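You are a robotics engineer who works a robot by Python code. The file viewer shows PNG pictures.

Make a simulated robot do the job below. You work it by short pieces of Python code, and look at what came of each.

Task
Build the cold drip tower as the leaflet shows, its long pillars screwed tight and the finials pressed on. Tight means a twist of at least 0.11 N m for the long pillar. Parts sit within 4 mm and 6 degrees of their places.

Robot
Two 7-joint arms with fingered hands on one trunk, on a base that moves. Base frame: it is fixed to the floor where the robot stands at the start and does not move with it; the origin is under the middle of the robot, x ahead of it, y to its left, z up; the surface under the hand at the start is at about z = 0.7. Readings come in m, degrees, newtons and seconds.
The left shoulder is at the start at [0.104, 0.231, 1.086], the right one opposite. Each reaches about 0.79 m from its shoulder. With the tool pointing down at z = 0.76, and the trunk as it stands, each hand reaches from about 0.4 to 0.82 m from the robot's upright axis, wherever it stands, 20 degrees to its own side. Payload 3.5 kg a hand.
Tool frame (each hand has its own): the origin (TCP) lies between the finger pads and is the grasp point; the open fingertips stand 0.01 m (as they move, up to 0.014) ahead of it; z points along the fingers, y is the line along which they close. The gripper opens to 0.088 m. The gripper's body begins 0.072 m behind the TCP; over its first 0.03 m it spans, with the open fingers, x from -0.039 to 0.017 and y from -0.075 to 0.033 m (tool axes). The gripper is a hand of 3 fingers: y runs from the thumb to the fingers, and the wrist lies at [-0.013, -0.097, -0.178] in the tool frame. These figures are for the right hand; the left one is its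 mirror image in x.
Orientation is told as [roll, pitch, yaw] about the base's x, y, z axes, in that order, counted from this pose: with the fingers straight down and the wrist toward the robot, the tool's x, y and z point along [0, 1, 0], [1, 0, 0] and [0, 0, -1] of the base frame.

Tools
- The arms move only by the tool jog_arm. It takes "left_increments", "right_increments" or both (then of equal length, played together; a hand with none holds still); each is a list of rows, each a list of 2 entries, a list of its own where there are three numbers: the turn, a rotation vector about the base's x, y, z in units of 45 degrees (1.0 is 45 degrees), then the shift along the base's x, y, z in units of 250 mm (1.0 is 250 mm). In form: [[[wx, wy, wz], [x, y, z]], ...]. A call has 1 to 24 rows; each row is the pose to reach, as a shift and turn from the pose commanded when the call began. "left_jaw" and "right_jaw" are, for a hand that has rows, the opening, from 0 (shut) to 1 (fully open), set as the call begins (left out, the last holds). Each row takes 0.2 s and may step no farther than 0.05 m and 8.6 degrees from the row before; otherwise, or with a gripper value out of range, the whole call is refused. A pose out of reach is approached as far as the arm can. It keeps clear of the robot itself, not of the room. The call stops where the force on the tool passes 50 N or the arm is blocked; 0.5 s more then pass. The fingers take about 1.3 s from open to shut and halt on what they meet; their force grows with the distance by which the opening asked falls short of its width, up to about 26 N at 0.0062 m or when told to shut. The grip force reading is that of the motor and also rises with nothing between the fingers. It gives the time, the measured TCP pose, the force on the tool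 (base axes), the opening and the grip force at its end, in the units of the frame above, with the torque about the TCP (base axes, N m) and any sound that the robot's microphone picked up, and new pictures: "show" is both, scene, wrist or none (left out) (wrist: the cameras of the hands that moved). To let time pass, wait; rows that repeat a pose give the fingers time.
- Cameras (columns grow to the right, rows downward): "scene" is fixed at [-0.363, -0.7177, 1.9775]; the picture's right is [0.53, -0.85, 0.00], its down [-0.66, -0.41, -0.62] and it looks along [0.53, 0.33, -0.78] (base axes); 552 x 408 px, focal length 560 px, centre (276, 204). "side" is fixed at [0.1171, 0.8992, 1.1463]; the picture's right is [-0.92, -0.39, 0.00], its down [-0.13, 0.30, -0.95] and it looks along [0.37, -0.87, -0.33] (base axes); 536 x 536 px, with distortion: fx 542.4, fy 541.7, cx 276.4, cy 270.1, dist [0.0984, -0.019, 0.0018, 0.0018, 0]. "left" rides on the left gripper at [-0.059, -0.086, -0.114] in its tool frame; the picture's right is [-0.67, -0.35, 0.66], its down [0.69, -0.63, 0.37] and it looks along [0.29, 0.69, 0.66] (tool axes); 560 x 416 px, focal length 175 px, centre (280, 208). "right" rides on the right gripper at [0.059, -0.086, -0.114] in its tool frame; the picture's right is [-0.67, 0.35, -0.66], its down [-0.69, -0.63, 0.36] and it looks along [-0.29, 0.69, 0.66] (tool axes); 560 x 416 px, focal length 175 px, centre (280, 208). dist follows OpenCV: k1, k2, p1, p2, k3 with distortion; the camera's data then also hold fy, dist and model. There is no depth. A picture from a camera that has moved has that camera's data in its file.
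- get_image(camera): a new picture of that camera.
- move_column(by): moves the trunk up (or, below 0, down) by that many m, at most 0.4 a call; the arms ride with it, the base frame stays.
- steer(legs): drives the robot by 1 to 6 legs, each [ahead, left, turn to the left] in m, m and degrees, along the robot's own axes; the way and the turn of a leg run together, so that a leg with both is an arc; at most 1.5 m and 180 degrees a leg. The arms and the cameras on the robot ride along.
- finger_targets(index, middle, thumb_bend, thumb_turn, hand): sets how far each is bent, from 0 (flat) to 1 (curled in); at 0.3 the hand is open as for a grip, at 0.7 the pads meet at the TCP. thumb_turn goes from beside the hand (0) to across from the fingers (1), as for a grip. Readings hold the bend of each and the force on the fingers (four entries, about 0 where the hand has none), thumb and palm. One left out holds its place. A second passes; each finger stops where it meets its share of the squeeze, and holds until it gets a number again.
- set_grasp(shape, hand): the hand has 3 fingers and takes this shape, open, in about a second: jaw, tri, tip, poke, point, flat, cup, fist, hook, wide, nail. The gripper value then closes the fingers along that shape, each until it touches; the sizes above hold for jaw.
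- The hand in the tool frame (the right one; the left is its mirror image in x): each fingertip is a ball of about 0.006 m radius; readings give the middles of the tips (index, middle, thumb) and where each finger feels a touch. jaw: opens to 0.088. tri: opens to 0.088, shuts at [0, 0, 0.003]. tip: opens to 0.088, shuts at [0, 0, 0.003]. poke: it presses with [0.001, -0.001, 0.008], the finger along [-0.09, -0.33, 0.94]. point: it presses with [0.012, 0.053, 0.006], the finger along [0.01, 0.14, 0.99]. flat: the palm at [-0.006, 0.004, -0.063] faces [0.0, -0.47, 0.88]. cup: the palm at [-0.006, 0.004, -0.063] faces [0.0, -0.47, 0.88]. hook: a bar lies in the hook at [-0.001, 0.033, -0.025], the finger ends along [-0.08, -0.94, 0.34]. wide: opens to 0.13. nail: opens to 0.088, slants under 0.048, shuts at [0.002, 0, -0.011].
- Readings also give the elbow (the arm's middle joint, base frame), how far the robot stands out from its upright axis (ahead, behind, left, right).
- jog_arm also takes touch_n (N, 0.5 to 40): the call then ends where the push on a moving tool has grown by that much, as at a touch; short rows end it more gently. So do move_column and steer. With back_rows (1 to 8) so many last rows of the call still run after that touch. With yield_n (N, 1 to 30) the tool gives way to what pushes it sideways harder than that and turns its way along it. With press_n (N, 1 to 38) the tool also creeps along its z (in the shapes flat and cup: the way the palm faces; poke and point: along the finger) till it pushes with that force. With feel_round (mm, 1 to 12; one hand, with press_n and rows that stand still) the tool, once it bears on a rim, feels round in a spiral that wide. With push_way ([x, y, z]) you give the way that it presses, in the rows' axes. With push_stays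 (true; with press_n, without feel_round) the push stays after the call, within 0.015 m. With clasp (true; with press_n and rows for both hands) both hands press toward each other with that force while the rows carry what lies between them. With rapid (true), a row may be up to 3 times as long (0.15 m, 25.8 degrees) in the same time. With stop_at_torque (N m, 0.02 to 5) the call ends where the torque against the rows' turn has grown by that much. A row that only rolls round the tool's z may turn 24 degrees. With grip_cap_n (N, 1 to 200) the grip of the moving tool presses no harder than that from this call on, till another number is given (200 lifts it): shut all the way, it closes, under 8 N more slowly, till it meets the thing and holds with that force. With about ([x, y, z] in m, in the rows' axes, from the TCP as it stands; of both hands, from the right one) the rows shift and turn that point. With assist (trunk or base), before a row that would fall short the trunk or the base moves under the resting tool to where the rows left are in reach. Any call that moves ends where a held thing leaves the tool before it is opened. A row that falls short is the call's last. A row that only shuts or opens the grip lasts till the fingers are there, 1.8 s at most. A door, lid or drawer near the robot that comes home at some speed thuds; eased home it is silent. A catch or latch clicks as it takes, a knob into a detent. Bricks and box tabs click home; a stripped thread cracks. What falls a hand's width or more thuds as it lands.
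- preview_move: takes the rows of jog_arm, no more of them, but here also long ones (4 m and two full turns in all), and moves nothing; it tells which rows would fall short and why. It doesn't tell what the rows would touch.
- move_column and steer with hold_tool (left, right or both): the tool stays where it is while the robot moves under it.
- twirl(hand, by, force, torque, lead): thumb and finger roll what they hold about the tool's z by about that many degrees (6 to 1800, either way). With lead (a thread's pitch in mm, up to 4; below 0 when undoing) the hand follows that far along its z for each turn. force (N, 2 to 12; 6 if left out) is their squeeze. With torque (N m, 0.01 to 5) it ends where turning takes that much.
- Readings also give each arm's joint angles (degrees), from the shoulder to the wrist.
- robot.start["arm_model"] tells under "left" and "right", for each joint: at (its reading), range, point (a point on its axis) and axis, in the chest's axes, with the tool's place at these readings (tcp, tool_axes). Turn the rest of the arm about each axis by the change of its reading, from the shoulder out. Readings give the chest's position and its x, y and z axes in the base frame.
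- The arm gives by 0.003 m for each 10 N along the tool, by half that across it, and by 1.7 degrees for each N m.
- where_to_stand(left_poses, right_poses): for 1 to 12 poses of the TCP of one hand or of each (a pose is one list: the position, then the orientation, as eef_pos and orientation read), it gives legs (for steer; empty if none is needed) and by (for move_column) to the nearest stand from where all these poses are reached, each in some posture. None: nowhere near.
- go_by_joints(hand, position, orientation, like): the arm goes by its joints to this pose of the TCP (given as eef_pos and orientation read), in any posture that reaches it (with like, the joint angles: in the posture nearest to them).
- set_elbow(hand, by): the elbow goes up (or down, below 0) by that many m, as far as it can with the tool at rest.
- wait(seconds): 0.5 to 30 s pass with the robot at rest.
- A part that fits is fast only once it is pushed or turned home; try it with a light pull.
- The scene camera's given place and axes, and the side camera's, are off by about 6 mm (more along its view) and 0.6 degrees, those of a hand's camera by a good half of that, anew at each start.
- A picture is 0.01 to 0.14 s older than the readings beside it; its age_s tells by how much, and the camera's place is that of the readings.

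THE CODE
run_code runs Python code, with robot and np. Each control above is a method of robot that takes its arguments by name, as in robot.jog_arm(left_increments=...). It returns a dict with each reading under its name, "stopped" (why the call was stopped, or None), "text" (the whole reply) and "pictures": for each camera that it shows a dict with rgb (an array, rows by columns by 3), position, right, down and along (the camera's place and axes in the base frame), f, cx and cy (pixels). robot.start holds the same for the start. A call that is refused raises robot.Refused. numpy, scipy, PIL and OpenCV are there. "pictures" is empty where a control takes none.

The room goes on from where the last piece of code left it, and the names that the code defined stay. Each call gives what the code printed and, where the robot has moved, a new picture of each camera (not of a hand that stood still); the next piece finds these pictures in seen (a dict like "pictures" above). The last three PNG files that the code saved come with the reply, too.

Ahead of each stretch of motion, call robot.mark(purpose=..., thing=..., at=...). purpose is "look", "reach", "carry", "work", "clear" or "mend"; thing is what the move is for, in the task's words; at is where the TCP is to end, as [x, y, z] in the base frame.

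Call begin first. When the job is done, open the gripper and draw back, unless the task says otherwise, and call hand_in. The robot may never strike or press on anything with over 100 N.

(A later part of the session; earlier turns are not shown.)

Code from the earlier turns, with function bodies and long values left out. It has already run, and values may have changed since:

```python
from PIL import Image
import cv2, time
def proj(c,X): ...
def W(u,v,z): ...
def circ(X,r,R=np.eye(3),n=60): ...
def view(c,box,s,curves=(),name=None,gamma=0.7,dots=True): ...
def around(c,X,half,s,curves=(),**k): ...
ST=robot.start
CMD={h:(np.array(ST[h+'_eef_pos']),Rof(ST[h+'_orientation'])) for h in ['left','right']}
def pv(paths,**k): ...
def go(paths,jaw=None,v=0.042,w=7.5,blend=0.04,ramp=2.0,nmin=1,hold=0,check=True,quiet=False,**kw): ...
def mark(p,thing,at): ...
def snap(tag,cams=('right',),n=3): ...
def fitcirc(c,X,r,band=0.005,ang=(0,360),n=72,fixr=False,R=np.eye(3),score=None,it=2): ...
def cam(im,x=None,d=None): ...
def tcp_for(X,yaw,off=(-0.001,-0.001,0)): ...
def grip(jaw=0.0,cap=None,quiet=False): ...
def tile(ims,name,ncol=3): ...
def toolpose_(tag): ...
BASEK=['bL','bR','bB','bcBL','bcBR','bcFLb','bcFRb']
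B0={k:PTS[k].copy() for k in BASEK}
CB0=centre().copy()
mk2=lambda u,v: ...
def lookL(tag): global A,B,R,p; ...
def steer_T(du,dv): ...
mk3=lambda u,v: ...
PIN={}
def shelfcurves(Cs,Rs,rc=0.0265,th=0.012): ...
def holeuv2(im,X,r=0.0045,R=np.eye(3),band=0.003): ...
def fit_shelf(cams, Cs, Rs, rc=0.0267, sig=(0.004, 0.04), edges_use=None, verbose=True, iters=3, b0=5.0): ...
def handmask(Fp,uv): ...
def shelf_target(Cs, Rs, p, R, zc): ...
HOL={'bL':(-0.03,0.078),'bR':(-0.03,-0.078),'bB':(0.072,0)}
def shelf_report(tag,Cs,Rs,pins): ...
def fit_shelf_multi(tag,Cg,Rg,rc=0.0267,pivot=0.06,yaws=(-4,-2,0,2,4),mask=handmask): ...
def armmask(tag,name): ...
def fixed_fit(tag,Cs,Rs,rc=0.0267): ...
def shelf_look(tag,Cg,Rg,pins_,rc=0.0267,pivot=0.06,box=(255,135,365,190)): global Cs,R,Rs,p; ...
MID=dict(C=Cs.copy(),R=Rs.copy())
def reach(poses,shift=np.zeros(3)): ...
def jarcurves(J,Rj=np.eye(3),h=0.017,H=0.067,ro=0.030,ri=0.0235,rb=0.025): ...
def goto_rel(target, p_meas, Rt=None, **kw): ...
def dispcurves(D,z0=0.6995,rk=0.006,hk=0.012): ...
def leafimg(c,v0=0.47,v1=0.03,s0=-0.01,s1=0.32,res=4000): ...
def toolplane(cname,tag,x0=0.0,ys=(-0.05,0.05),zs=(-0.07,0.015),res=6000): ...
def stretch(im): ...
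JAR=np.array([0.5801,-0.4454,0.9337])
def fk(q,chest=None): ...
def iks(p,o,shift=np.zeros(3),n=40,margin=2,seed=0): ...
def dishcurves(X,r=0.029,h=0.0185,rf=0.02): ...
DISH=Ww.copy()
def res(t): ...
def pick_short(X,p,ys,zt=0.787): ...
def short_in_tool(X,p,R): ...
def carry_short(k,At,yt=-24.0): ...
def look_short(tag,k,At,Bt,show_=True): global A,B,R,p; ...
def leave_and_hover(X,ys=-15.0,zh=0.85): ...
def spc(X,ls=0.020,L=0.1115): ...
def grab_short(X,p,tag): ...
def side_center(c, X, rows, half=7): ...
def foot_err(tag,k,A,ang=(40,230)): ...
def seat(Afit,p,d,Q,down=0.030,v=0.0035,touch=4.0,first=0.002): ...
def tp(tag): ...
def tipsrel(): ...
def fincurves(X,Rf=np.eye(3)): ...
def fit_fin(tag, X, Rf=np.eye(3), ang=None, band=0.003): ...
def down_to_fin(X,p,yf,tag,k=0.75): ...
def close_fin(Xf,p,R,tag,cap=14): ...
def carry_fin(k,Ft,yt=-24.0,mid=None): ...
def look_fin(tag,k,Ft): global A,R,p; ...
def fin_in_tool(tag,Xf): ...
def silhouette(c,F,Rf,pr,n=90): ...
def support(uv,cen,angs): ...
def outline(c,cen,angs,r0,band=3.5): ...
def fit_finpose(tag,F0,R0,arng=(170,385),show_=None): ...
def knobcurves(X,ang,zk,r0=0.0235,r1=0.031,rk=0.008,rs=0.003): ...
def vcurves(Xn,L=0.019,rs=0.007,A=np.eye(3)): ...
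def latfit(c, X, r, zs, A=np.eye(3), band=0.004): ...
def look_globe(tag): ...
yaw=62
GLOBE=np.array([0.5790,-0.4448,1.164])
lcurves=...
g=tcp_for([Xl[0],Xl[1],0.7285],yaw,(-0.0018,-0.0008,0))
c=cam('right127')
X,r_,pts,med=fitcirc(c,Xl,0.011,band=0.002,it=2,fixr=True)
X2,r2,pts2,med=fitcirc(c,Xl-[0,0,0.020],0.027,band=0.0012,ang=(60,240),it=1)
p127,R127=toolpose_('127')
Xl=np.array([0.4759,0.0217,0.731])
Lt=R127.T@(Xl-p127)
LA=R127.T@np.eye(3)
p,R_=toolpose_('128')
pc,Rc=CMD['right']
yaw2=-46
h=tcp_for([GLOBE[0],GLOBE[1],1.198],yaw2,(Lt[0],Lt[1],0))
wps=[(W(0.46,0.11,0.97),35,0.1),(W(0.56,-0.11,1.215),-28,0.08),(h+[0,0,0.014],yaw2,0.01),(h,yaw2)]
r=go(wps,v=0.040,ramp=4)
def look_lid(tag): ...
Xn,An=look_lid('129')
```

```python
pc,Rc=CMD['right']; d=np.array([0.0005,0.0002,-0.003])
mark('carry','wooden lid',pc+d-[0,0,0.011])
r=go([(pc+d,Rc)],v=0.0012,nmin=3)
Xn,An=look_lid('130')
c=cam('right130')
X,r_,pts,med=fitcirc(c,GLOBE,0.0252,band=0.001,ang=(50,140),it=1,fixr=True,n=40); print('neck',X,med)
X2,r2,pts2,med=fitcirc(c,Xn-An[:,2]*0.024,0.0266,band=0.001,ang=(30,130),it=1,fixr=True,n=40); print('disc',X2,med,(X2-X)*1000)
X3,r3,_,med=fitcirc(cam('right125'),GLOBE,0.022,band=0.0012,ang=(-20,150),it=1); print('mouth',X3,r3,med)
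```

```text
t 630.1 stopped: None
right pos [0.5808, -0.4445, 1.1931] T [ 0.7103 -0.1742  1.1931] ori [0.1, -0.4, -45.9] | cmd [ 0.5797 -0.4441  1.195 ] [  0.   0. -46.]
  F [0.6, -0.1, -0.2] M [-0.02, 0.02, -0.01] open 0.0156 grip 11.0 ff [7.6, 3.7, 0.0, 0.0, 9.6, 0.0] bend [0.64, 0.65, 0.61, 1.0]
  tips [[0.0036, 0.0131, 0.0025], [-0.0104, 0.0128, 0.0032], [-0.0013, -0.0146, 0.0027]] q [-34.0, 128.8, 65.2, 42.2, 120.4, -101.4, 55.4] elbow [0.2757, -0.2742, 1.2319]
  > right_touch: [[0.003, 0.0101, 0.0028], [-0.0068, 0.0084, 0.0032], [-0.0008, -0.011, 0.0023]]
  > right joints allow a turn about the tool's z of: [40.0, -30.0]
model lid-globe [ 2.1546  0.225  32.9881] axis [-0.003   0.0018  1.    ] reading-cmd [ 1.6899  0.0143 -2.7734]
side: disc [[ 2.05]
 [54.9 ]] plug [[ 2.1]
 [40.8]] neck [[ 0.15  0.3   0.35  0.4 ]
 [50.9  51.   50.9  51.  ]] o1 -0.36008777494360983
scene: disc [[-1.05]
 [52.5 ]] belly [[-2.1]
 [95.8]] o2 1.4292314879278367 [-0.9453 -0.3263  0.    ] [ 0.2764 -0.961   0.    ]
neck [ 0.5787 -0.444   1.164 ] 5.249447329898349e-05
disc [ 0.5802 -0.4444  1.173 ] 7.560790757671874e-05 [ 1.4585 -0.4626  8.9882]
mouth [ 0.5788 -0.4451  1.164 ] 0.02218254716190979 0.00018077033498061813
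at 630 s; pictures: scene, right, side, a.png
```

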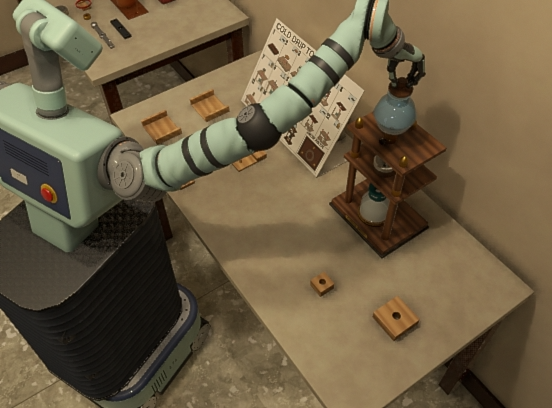

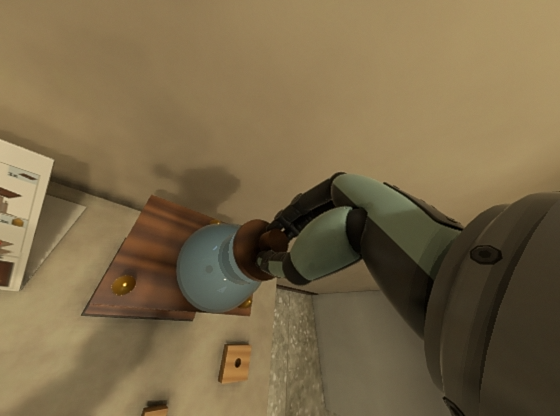

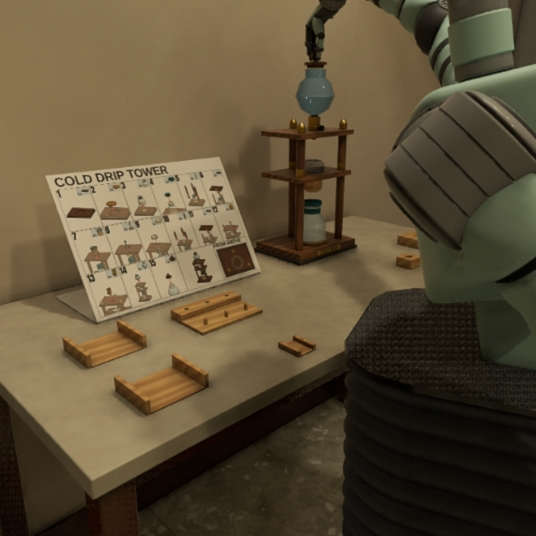

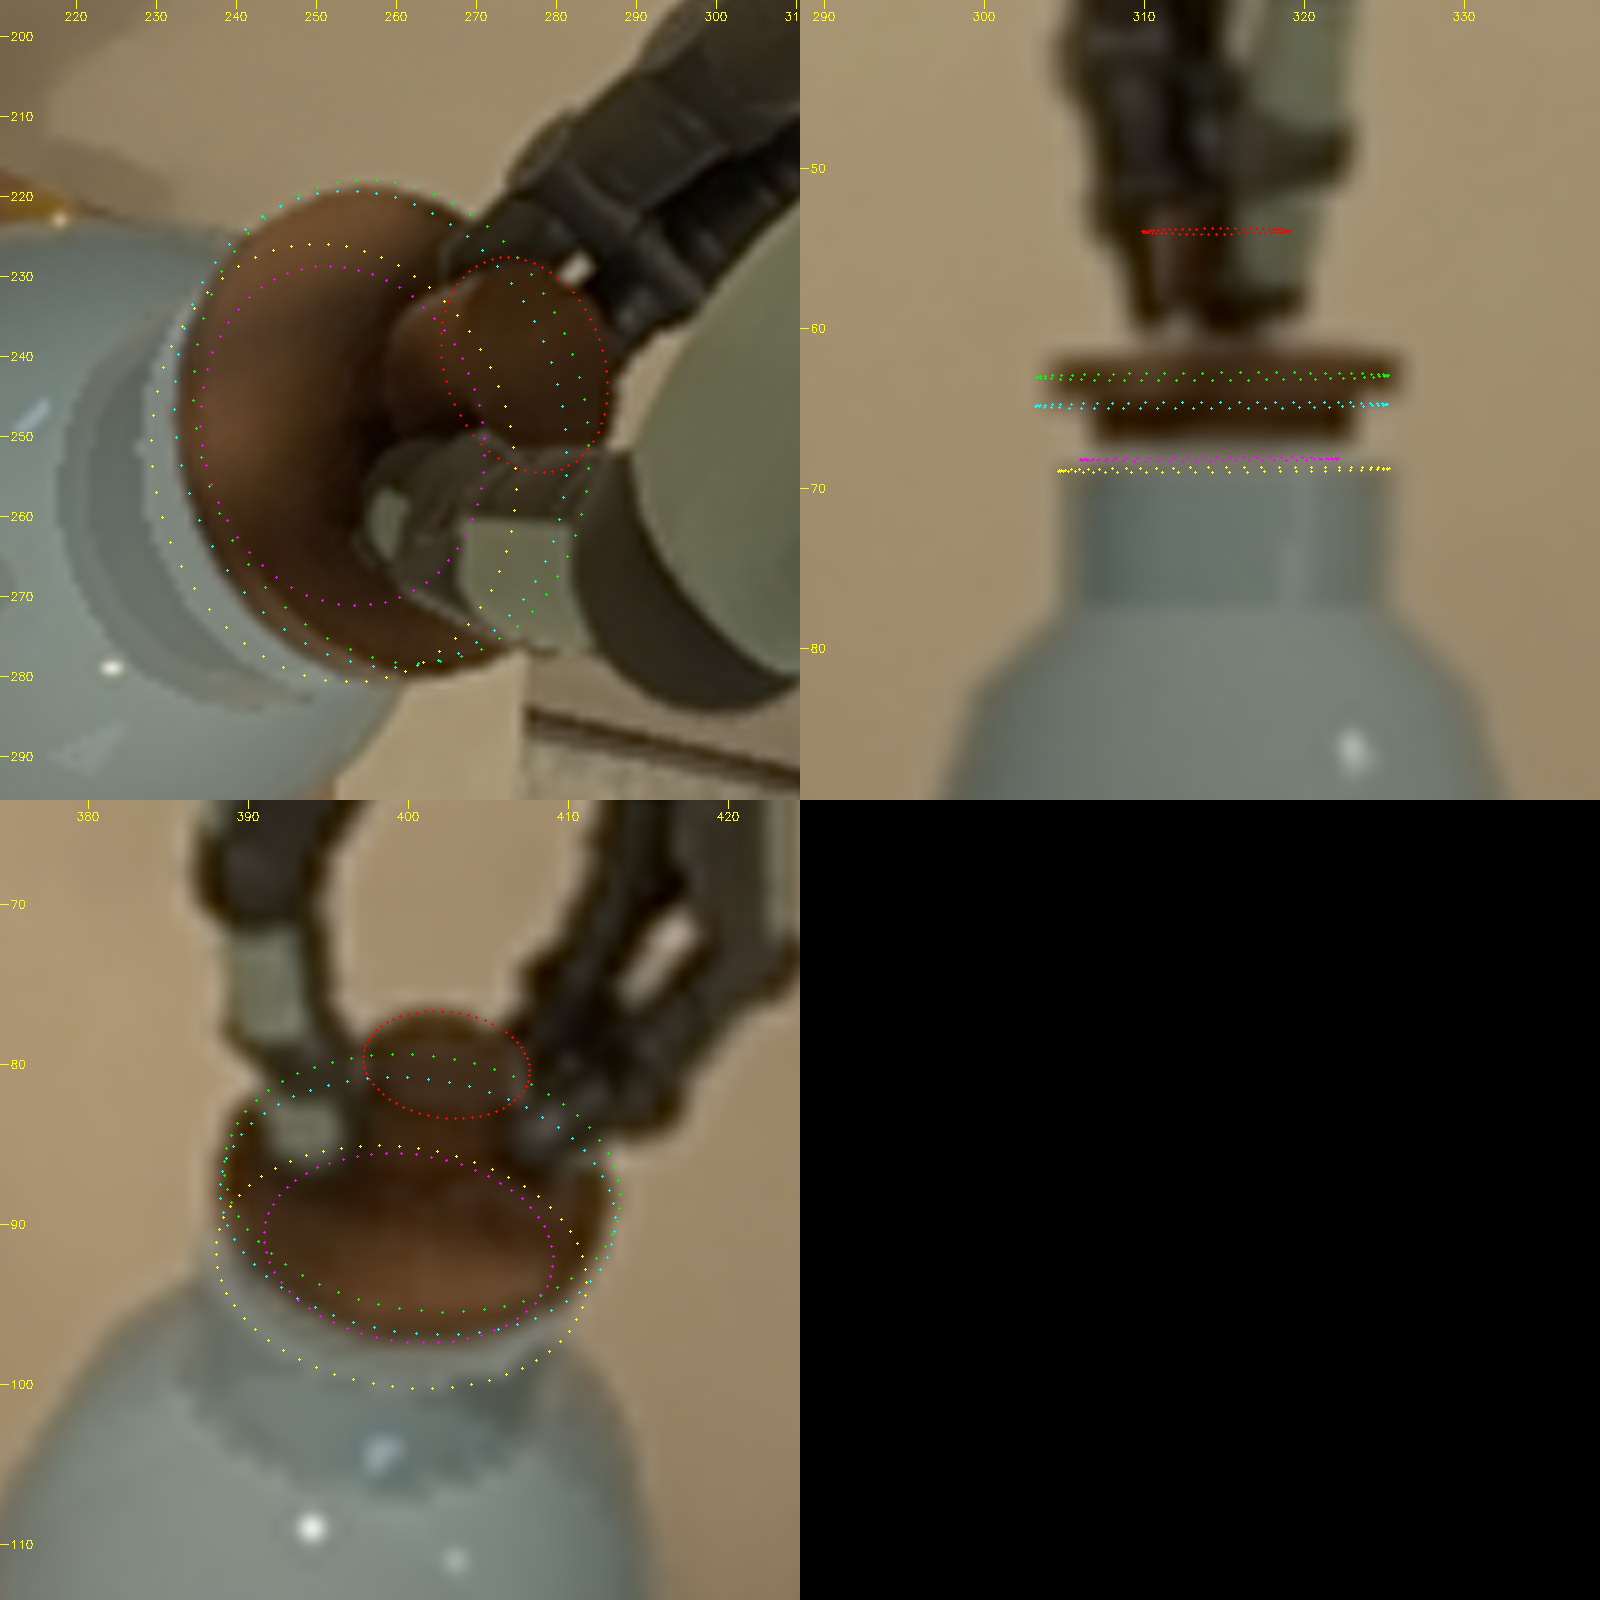

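```python
pc,Rc=CMD['right']; d=np.array([-0.0001,0.0005,0])
mark('carry','wooden lid',pc+d-[0,0,0.011])
r=go([(pc+d-[0,0,0.001],Rc,0.0005),(pc+d-[0,0,0.014],Rc)],v=0.002,touch_n=3.8)
Xn,An=look_lid('131')
```

```text
t 632.4 stopped: stopped in row 9 (right hand): the force on the tool changed by as much as was asked; the commanded pose now lies on the row's line, as far along as the tool got
right pos [0.5811, -0.4456, 1.1844] T [ 0.711  -0.1751  1.1844] ori [0.2, -0.5, -45.9] | cmd [ 0.5811 -0.4456  1.1844] [  0.2  -0.5 -45.9]
  F [0.1, 0.2, 0.8] M [0.01, -0.02, -0.02] open 0.0158 grip 11.6 ff [8.0, 3.9, 0.1, 0.0, 10.0, 0.1] bend [0.65, 0.65, 0.61, 1.0]
  tips [[0.004, 0.0119, 0.004], [-0.01, 0.0116, 0.0029], [-0.0013, -0.0146, 0.0027]] q [-33.8, 127.1, 64.6, 45.5, 119.6, -100.4, 56.6] elbow [0.2684, -0.2837, 1.2244]
  > right_touch: [[0.0035, 0.0105, 0.0032], [-0.0067, 0.0092, 0.003], [-0.0003, -0.0114, 0.0021]]
  > right joints allow a turn about the tool's z of: [40.0, -30.0]
  > stopped in row 9 (right hand): the force on the tool changed by as much as was asked; the commanded pose now lies on the row's line, as far along as the tool got
model lid-globe [ 1.7996 -0.1328 24.6429] axis [-0.0037  0.0024  1.    ] reading-cmd [-0.0405  1.1816 -0.5187]
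side: disc [[ 1.8]
 [51. ]] plug [[-3.4]
 [38.8]] neck [[ 0.15  0.25  0.3   0.4 ]
 [50.9  50.9  51.   51.  ]] o1 -0.13299178368044967
scene: disc [[-1.5]
 [53. ]] belly [[-1.85]
 [95.9 ]] o2 0.9745555417639814 [-0.9454 -0.326   0.    ] [ 0.2762 -0.9611  0.    ]
at 632 s; pictures: scene, right, side, a.png
```

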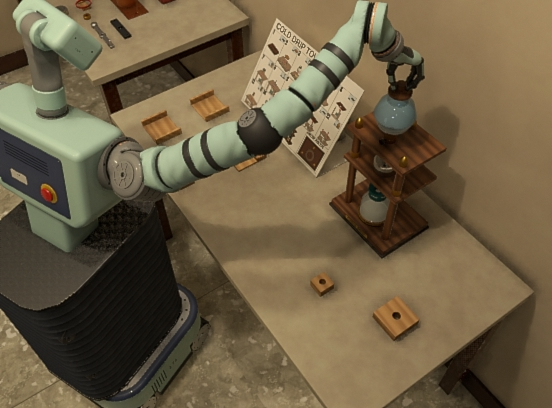

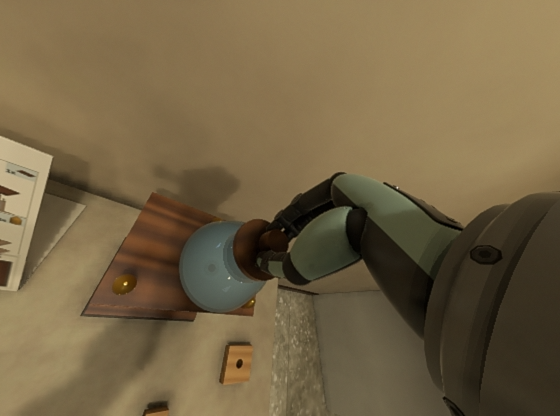

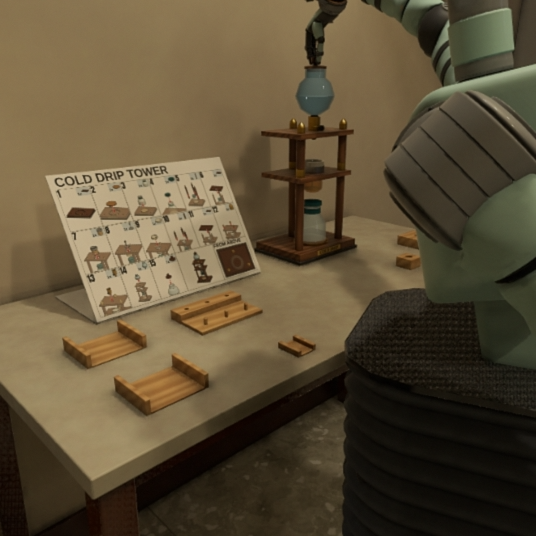

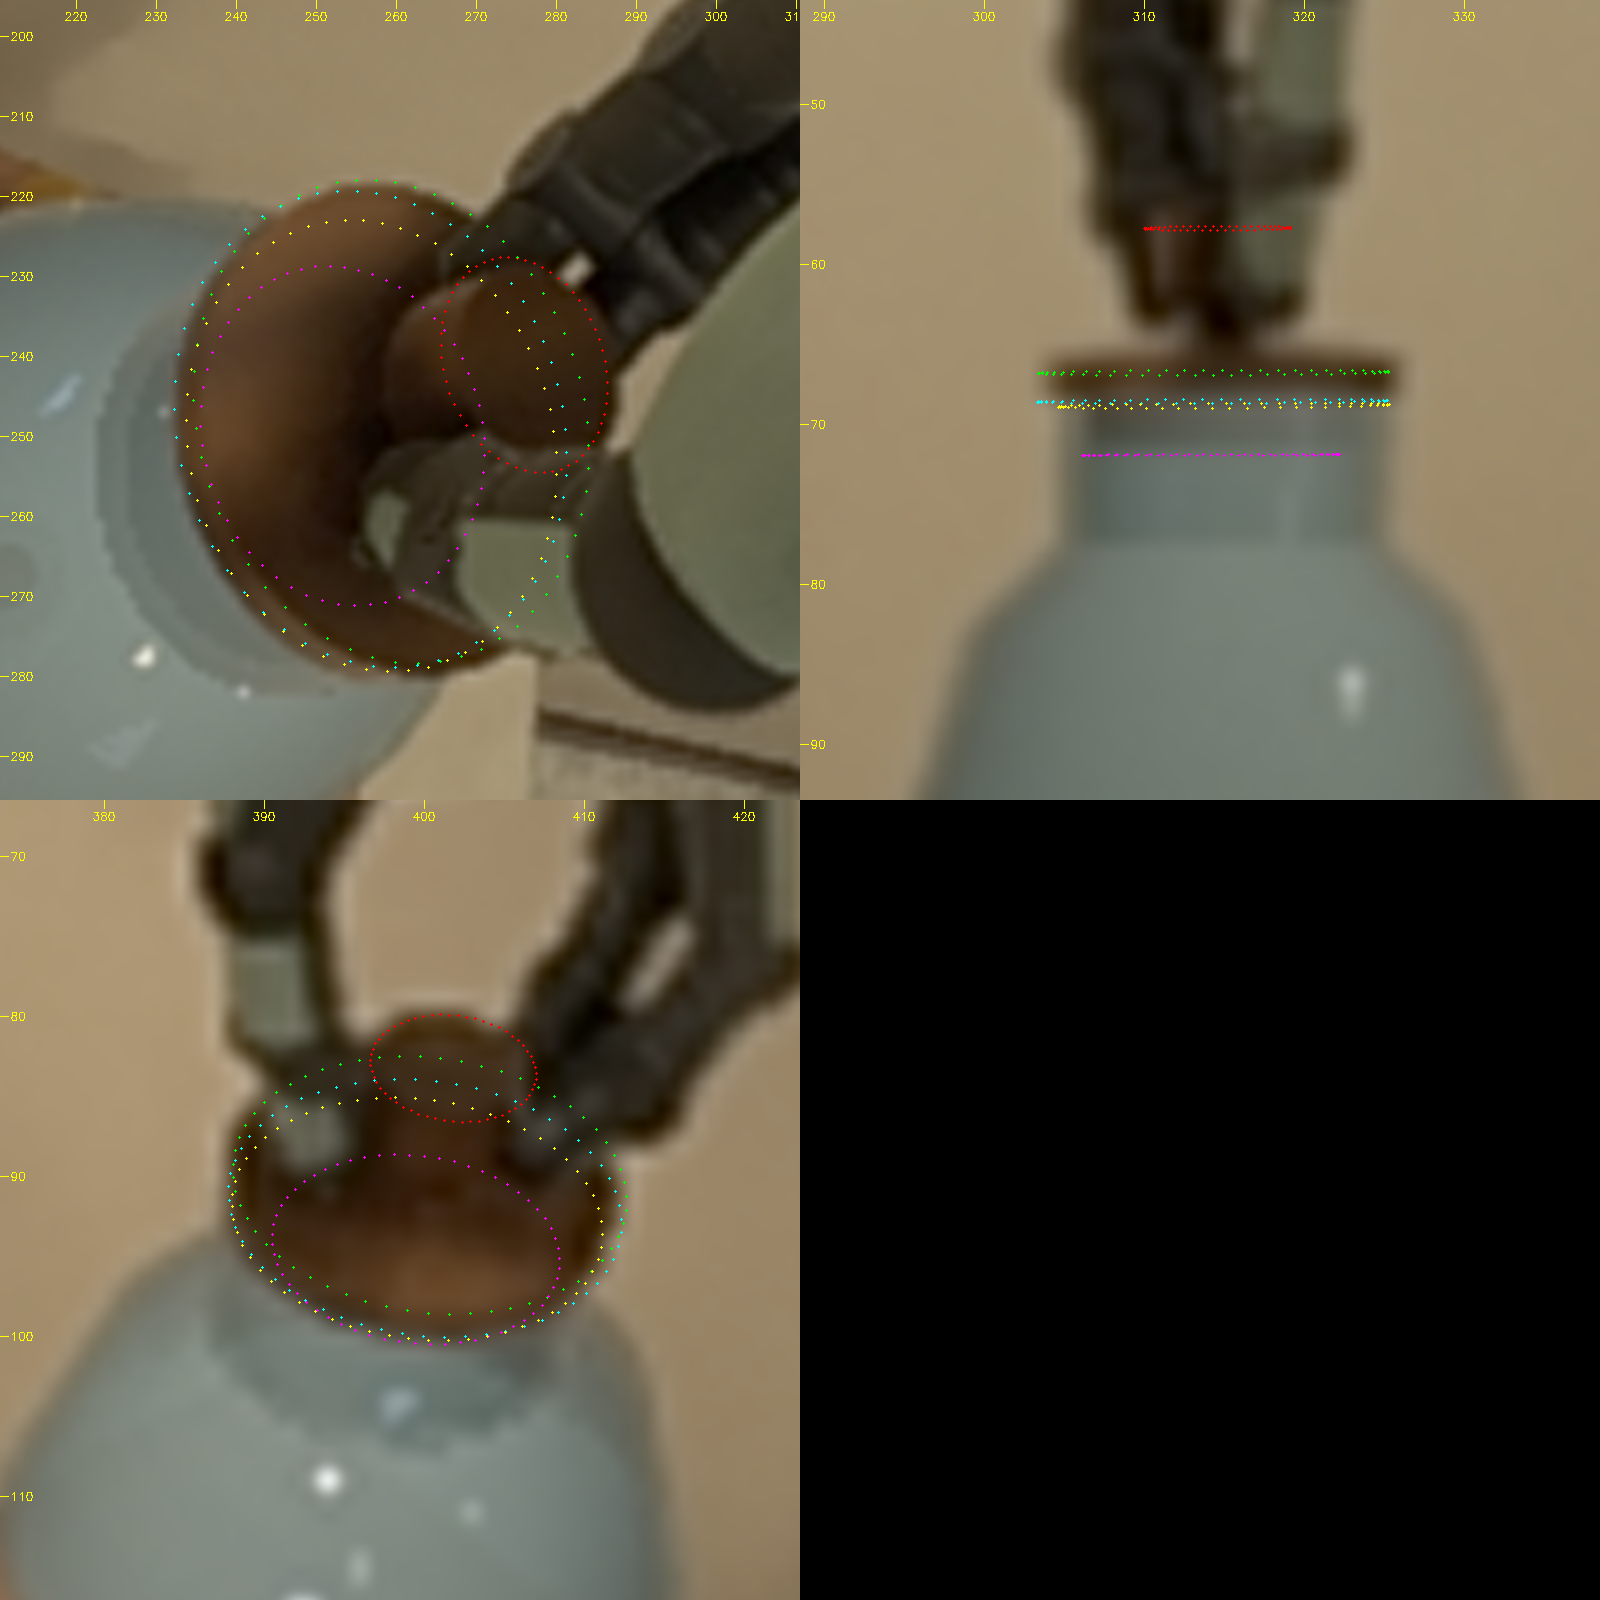

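```python
pc,Rc=CMD['right']; LID=Xn.copy()
fin=W(0.47,-0.235,0.98)
wps=[(pc+[0,0,0.032],Rc,0.006),(W(0.58,-0.20,1.21),-36,0.05),(fin,-10)]
t=pv({'right':wps})['text']
if 'fall short' not in t:
    mark('clear','wooden lid',fin)
    r=grip(0.52,quiet=True)
    r=go(wps[:1],v=0.014,quiet=True); print(r['stopped'],r['right_eef_pos'])
    r=go(wps[1:],jaw=1.0,v=0.036,ramp=3)
    snap('132',('right','side','scene'),6)
    c=cam('right132'); cs=cam('side132'); cc=cam('scene132')
    M=np.array([0.579,-0.445,0.945])
    u,v=proj(cs,M)[0]; a=view(cs,(int(u)-65,50,int(u)+65,275),7)
    u,v=proj(cc,M)[0]; b=view(cc,(int(u)-75,70,int(u)+75,265),7)
    tile([a,b],'a.png',2)
    Image.fromarray(view(c,(140,0,560,260),4)).save('b.png')
```

```text
12 rows: every row is in reach
right fingertips at the last pose, as now bent (base frame): [[0.349, -0.401, 0.977], [0.346, -0.414, 0.977], [0.322, -0.401, 0.978]]
None [0.5823, -0.4458, 1.2162]
t 638.8 stopped: None
right pos [0.3361, -0.402, 0.9807] T [ 0.4691 -0.2334  0.9807] ori [-0.2, 0.3, -10.3] | cmd [ 0.3363 -0.4038  0.98  ] [  0.   0. -10.]
  F [0.8, 0.3, 0.1] M [0.04, 0.02, 0.01] open 0.0862 grip 0.1 ff [0.0, 0.1, 0.0, 0.1, 0.1, 0.1] bend [0.3, 0.3, 0.32, 0.97]
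  tips [[0.0061, 0.0499, 0.0015], [-0.0093, 0.05, 0.0031], [0.0, -0.0502, 0.0009]] q [-10.7, 54.1, 78.6, 114.4, 128.7, -139.1, 46.7] elbow [0.089, -0.3123, 0.9308]
  > right joints allow a turn about the tool's z of: [100.0, -50.0]
at 639 s; pictures: scene, right, side, a.png, b.png
```

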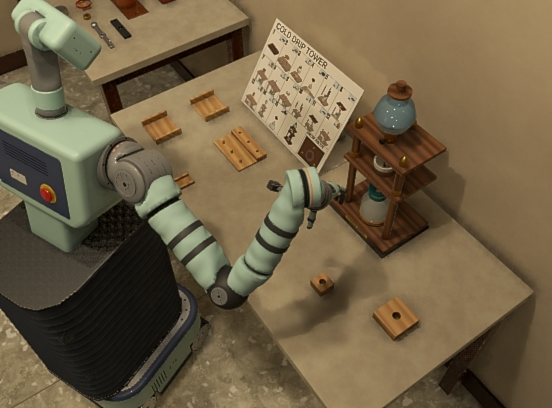

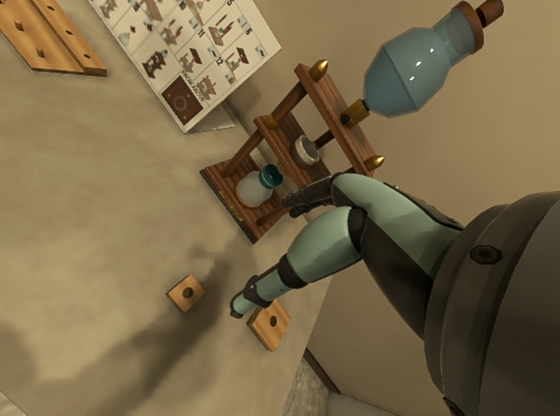

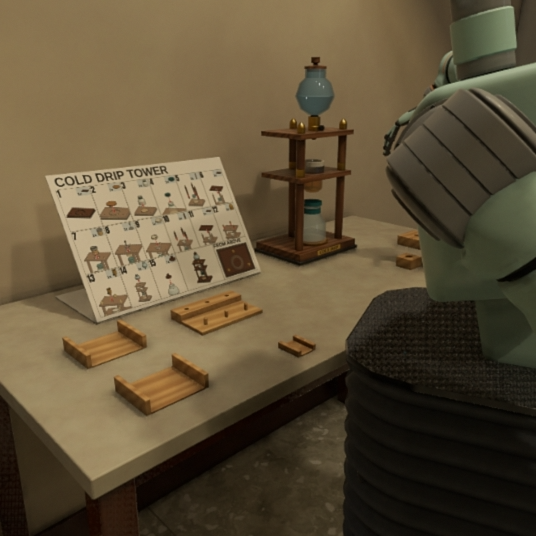

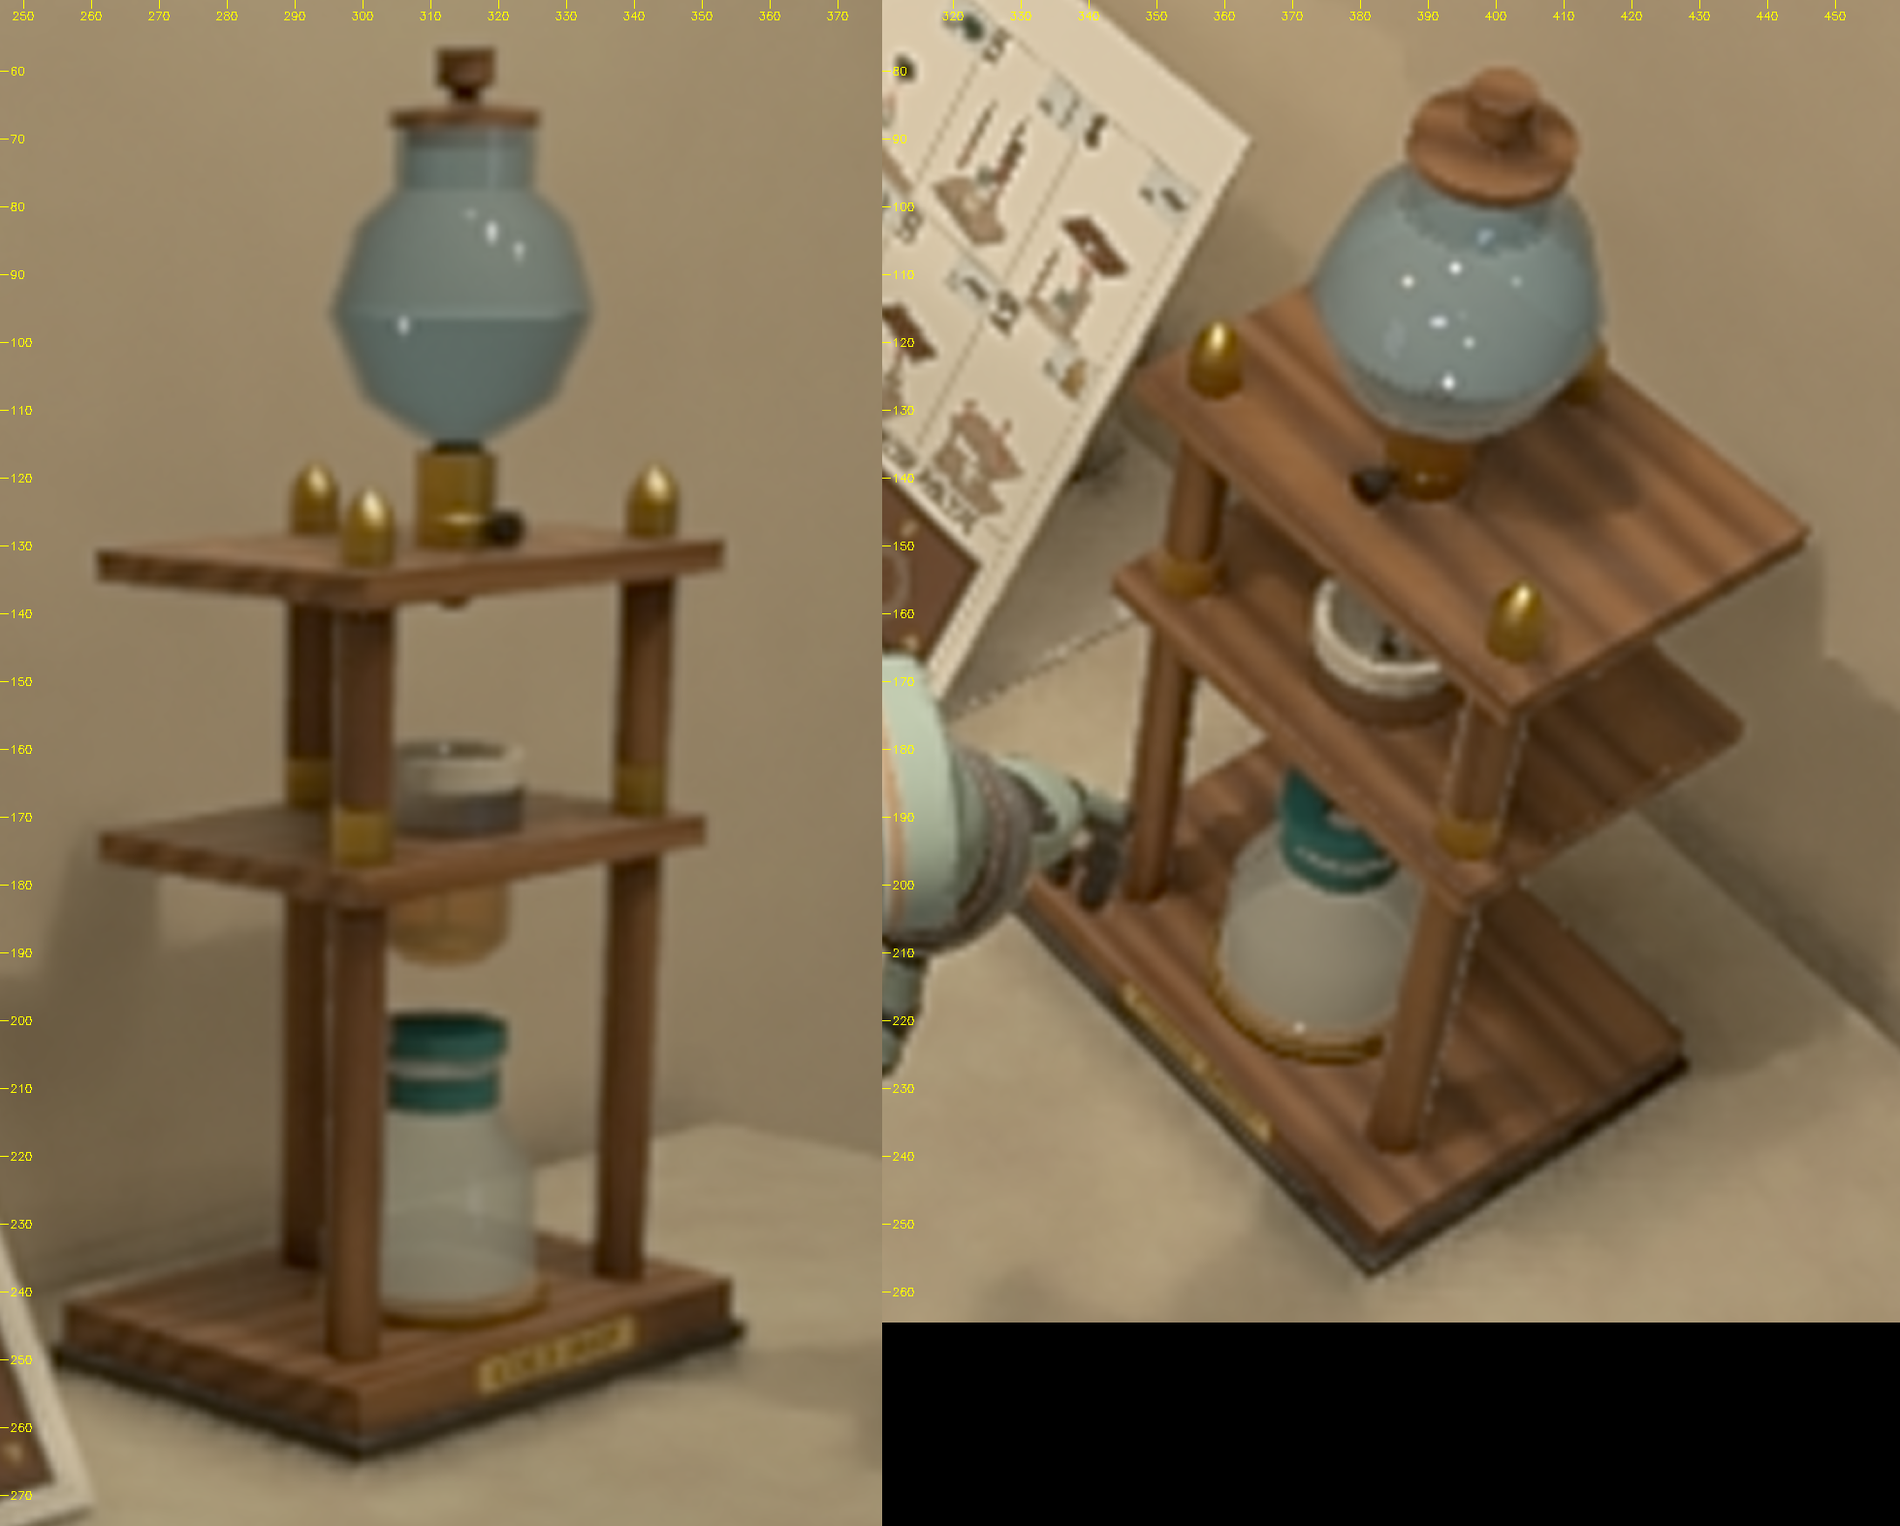

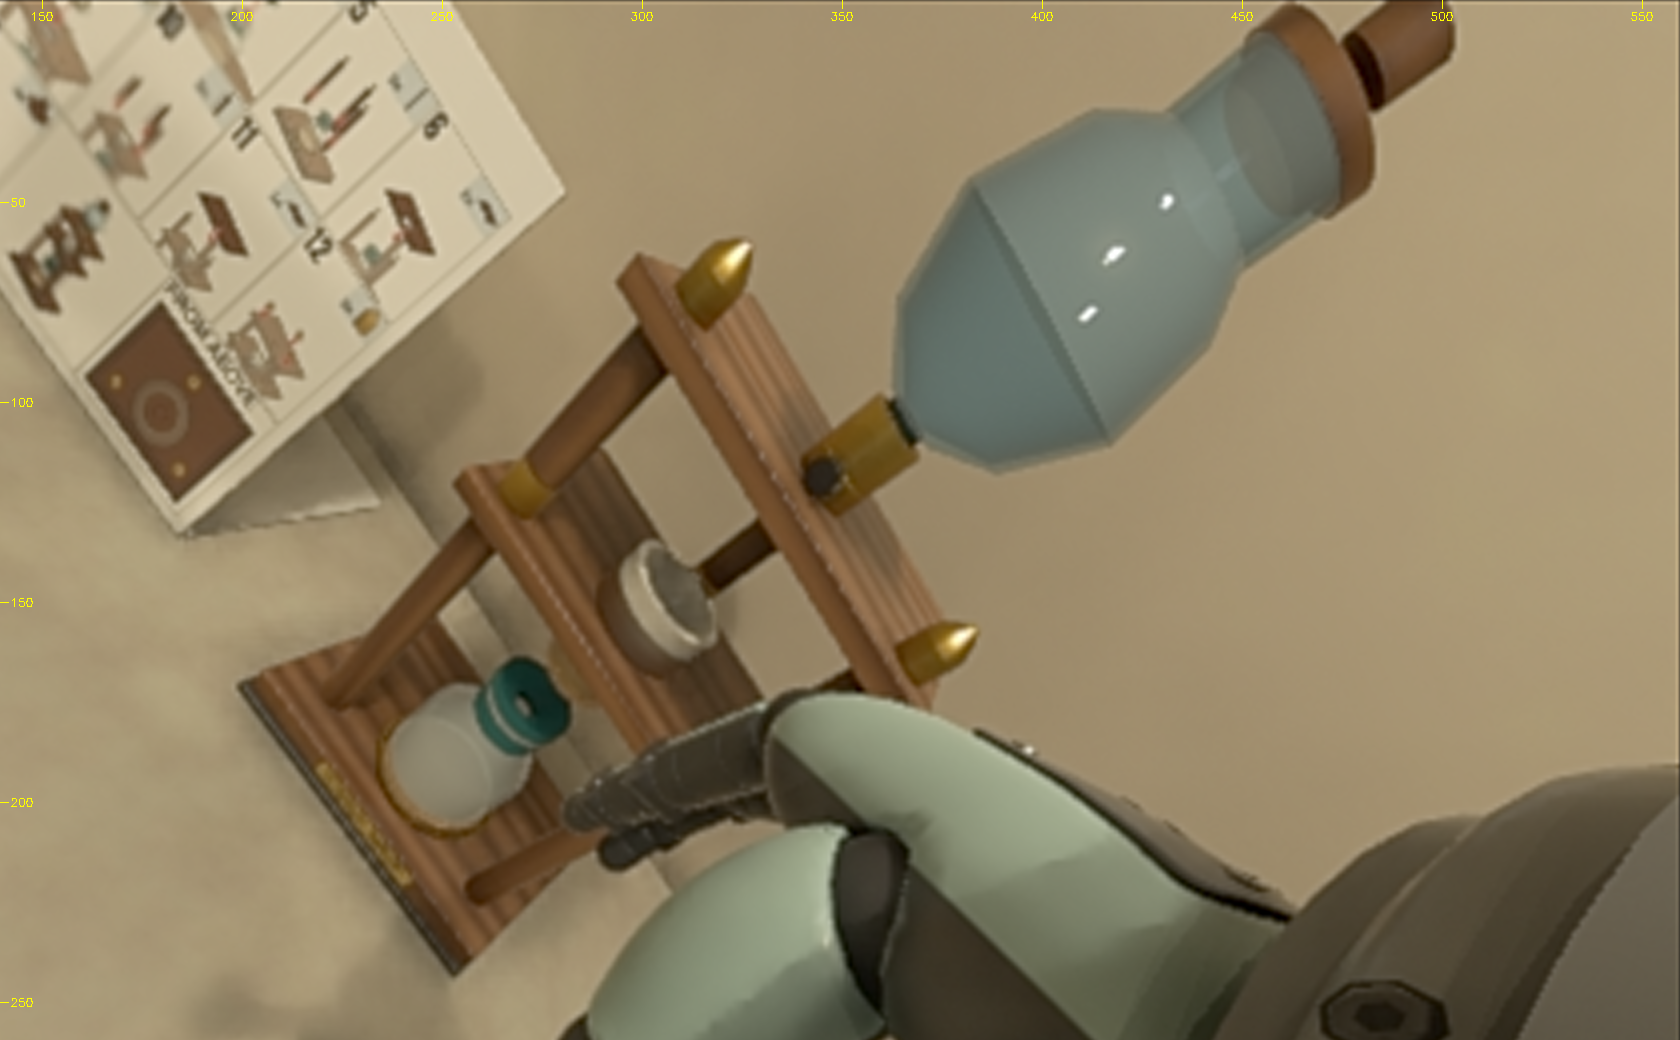

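```python
AXc=np.array([0.5790,-0.4448])
for nm,z,r_ in (('carafe',0.745,0.030),('teal lid',0.836,0.0215),('jar',0.885,0.021),('dish',0.940,0.0245),('valve',1.046,0.0148),('globe neck',1.150,0.025),('wood lid',1.167,0.0265)):
    X=np.r_[AXc,z]
    print(nm,'hand cam',latfit(c,X,r_,[0],band=0.004)[1].round(1),'side',latfit(cs,X,r_,[0],band=0.004)[1].round(1))
cv_=[np.array([np.r_[AXc,z] for z in np.arange(0.72,1.2,0.004)])]
# rectified front view from the hand camera
d=np.r_[AXc,0.95]-np.array(c['position']); e=np.cross(d,[0,0,1]); e/=np.linalg.norm(e)
ss=np.arange(-0.13,0.13,1/3000); zz=np.arange(1.21,0.68,-1/3000)
Pp=np.r_[AXc,0][None,None]+ss[None,:,None]*e+zz[:,None,None]*np.array([0,0,1.])
uv=proj(c,Pp.reshape(-1,3)).reshape(len(zz),len(ss),2).astype(np.float32)
im=cv2.remap(c['rgb'].astype(np.float32),uv[...,0],uv[...,1],cv2.INTER_CUBIC); im=(255*np.clip(im/255,0,1)**0.7).astype(np.uint8)
im[::8,len(ss)//2]=(255,0,0)
Image.fromarray(im).save('a.png')
print(ST['right_opening'],ST['left_opening'],ST['left_eef_pos'])
```

```text
carafe hand cam [[ 0.1 66.5]] side [[ 2.8 61. ]]
teal lid hand cam [[ 0.1 49.2]] side [[ 3.1 43.8]]
jar hand cam [[-2.  45.1]] side [[ 1.2 46.1]]
dish hand cam [[-1.3 52.9]] side [[ 2.3 47.1]]
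valve hand cam [[ 0.1 29.5]] side [[-0.3 30. ]]
globe neck hand cam [[-0.1 50.9]] side [[ 0.5 51.1]]
wood lid hand cam [[ 0.  53.1]] side [[ 1.2 53.2]]
0.0862 0.0878 [0.2312, 0.6418, 0.6214]
at 639 s; pictures: a.png
```

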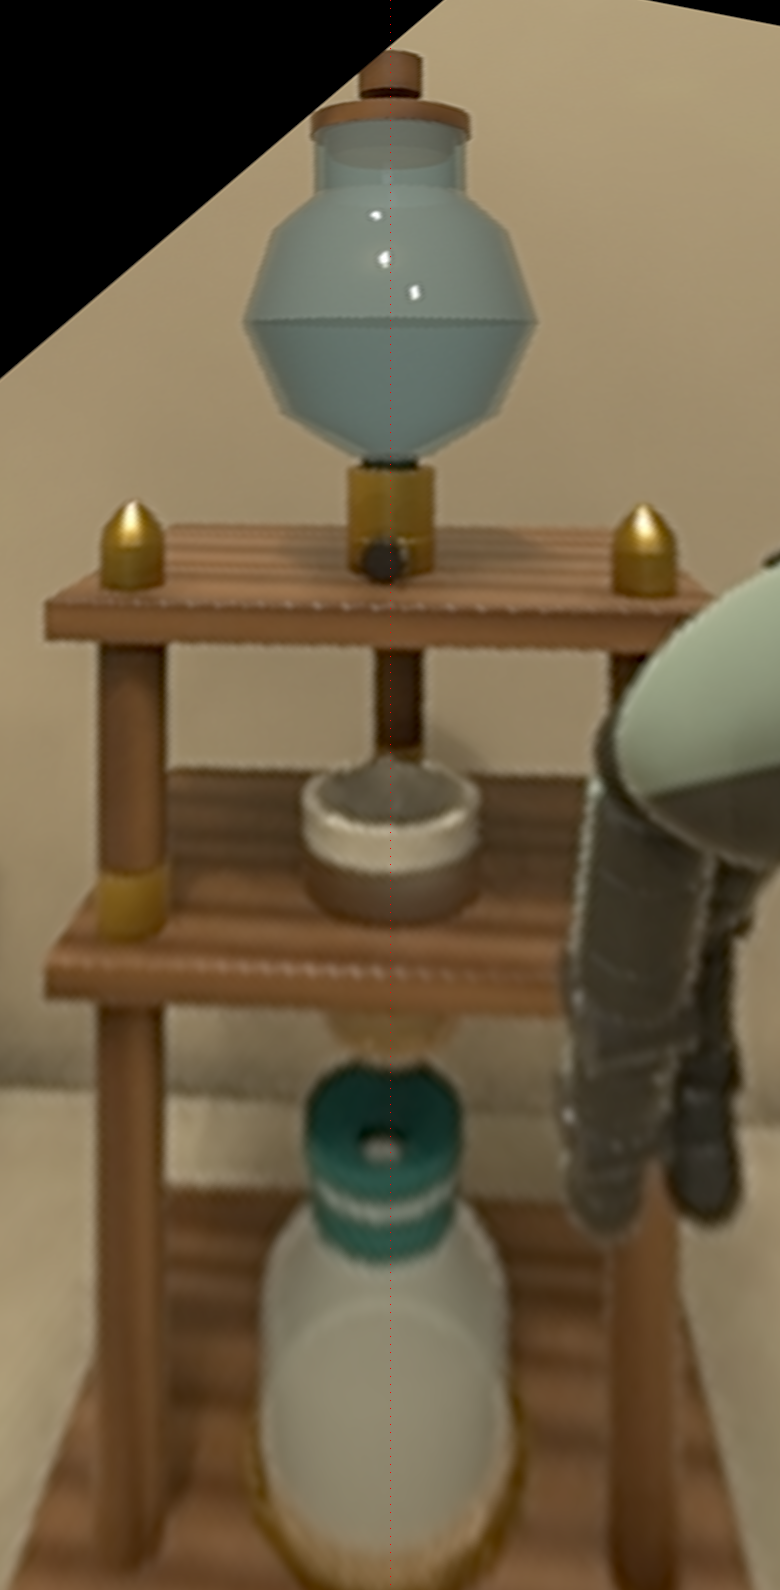

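```python
print('BASEK',BASEK if not isinstance(BASEK,np.ndarray) else BASEK.round(4)); print('B0',B0,'CB0',CB0); print('PIN',PIN,'HOL',HOL); print('MID',MID,'JAR',JAR,'DISH',DISH)
ims=[]
for t in ('right132','right112','right113','right114','right109','side132'):
    c_=cam(t)
    d=np.r_[AXc,0.79]-np.array(c_['position']); e=np.cross(d,[0,0,1]); e/=np.linalg.norm(e)
    ss=np.arange(-0.06,0.06,1/5000); zz=np.arange(0.87,0.69,-1/5000)
    Pp=np.r_[AXc,0][None,None]+ss[None,:,None]*e+zz[:,None,None]*np.array([0,0,1.])
    uv=proj(c_,Pp.reshape(-1,3)).reshape(len(zz),len(ss),2).astype(np.float32)
    im=cv2.remap(c_['rgb'].astype(np.float32),uv[...,0],uv[...,1],cv2.INTER_CUBIC); im=(255*np.clip(im/255,0,1)**0.6).astype(np.uint8)
    for k in (-8,-7,-5,-4,0,4,5,7,8): im[::8,len(ss)//2+k*25]=(255,0,0) if k==0 else (255,255,0)
    print(t,e.round(2)); ims.append(im)
tile(ims,'a.png',3)
```

```text
BASEK ['bL', 'bR', 'bB', 'bcBL', 'bcBR', 'bcFLb', 'bcFRb']
B0 {'bL': array([ 0.5826, -0.3614,  0.7292]), 'bR': array([ 0.5198, -0.504 ,  0.7292]), 'bB': array([ 0.6451, -0.4738,  0.7294]), 'bcBL': array([ 0.713 , -0.3849,  0.7291]), 'bcBR': array([ 0.625 , -0.5849,  0.7292]), 'bcFLb': array([ 0.5616, -0.3133,  0.7043]), 'bcFRb': array([ 0.4696, -0.5221,  0.7043])} CB0 [ 0.5787 -0.4447  0.7292]
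PIN {'bL': array([ 0.5825, -0.3607,  0.9297]), 'bR': array([ 0.5207, -0.5038,  0.9297]), 'bB': array([ 0.6458, -0.4726,  0.9299])} HOL {'bL': (-0.03, 0.078), 'bR': (-0.03, -0.078), 'bB': (0.072, 0)}
MID {'C': array([ 0.5785, -0.4447,  0.9154]), 'R': array([[ 0.9215,  0.3883,  0.0013],
       [-0.3883,  0.9215, -0.0021],
       [-0.002 ,  0.0015,  1.    ]])} JAR [ 0.5801 -0.4454  0.9337] DISH [ 0.5803 -0.4445  0.9456]
right132 [-0.34 -0.94  0.  ]
right112 [-0.24 -0.97  0.  ]
right113 [-0.25 -0.97  0.  ]
right114 [-0.24 -0.97  0.  ]
right109 [-0.95 -0.32  0.  ]
side132 [-0.95 -0.32  0.  ]
at 639 s; pictures: a.png
```

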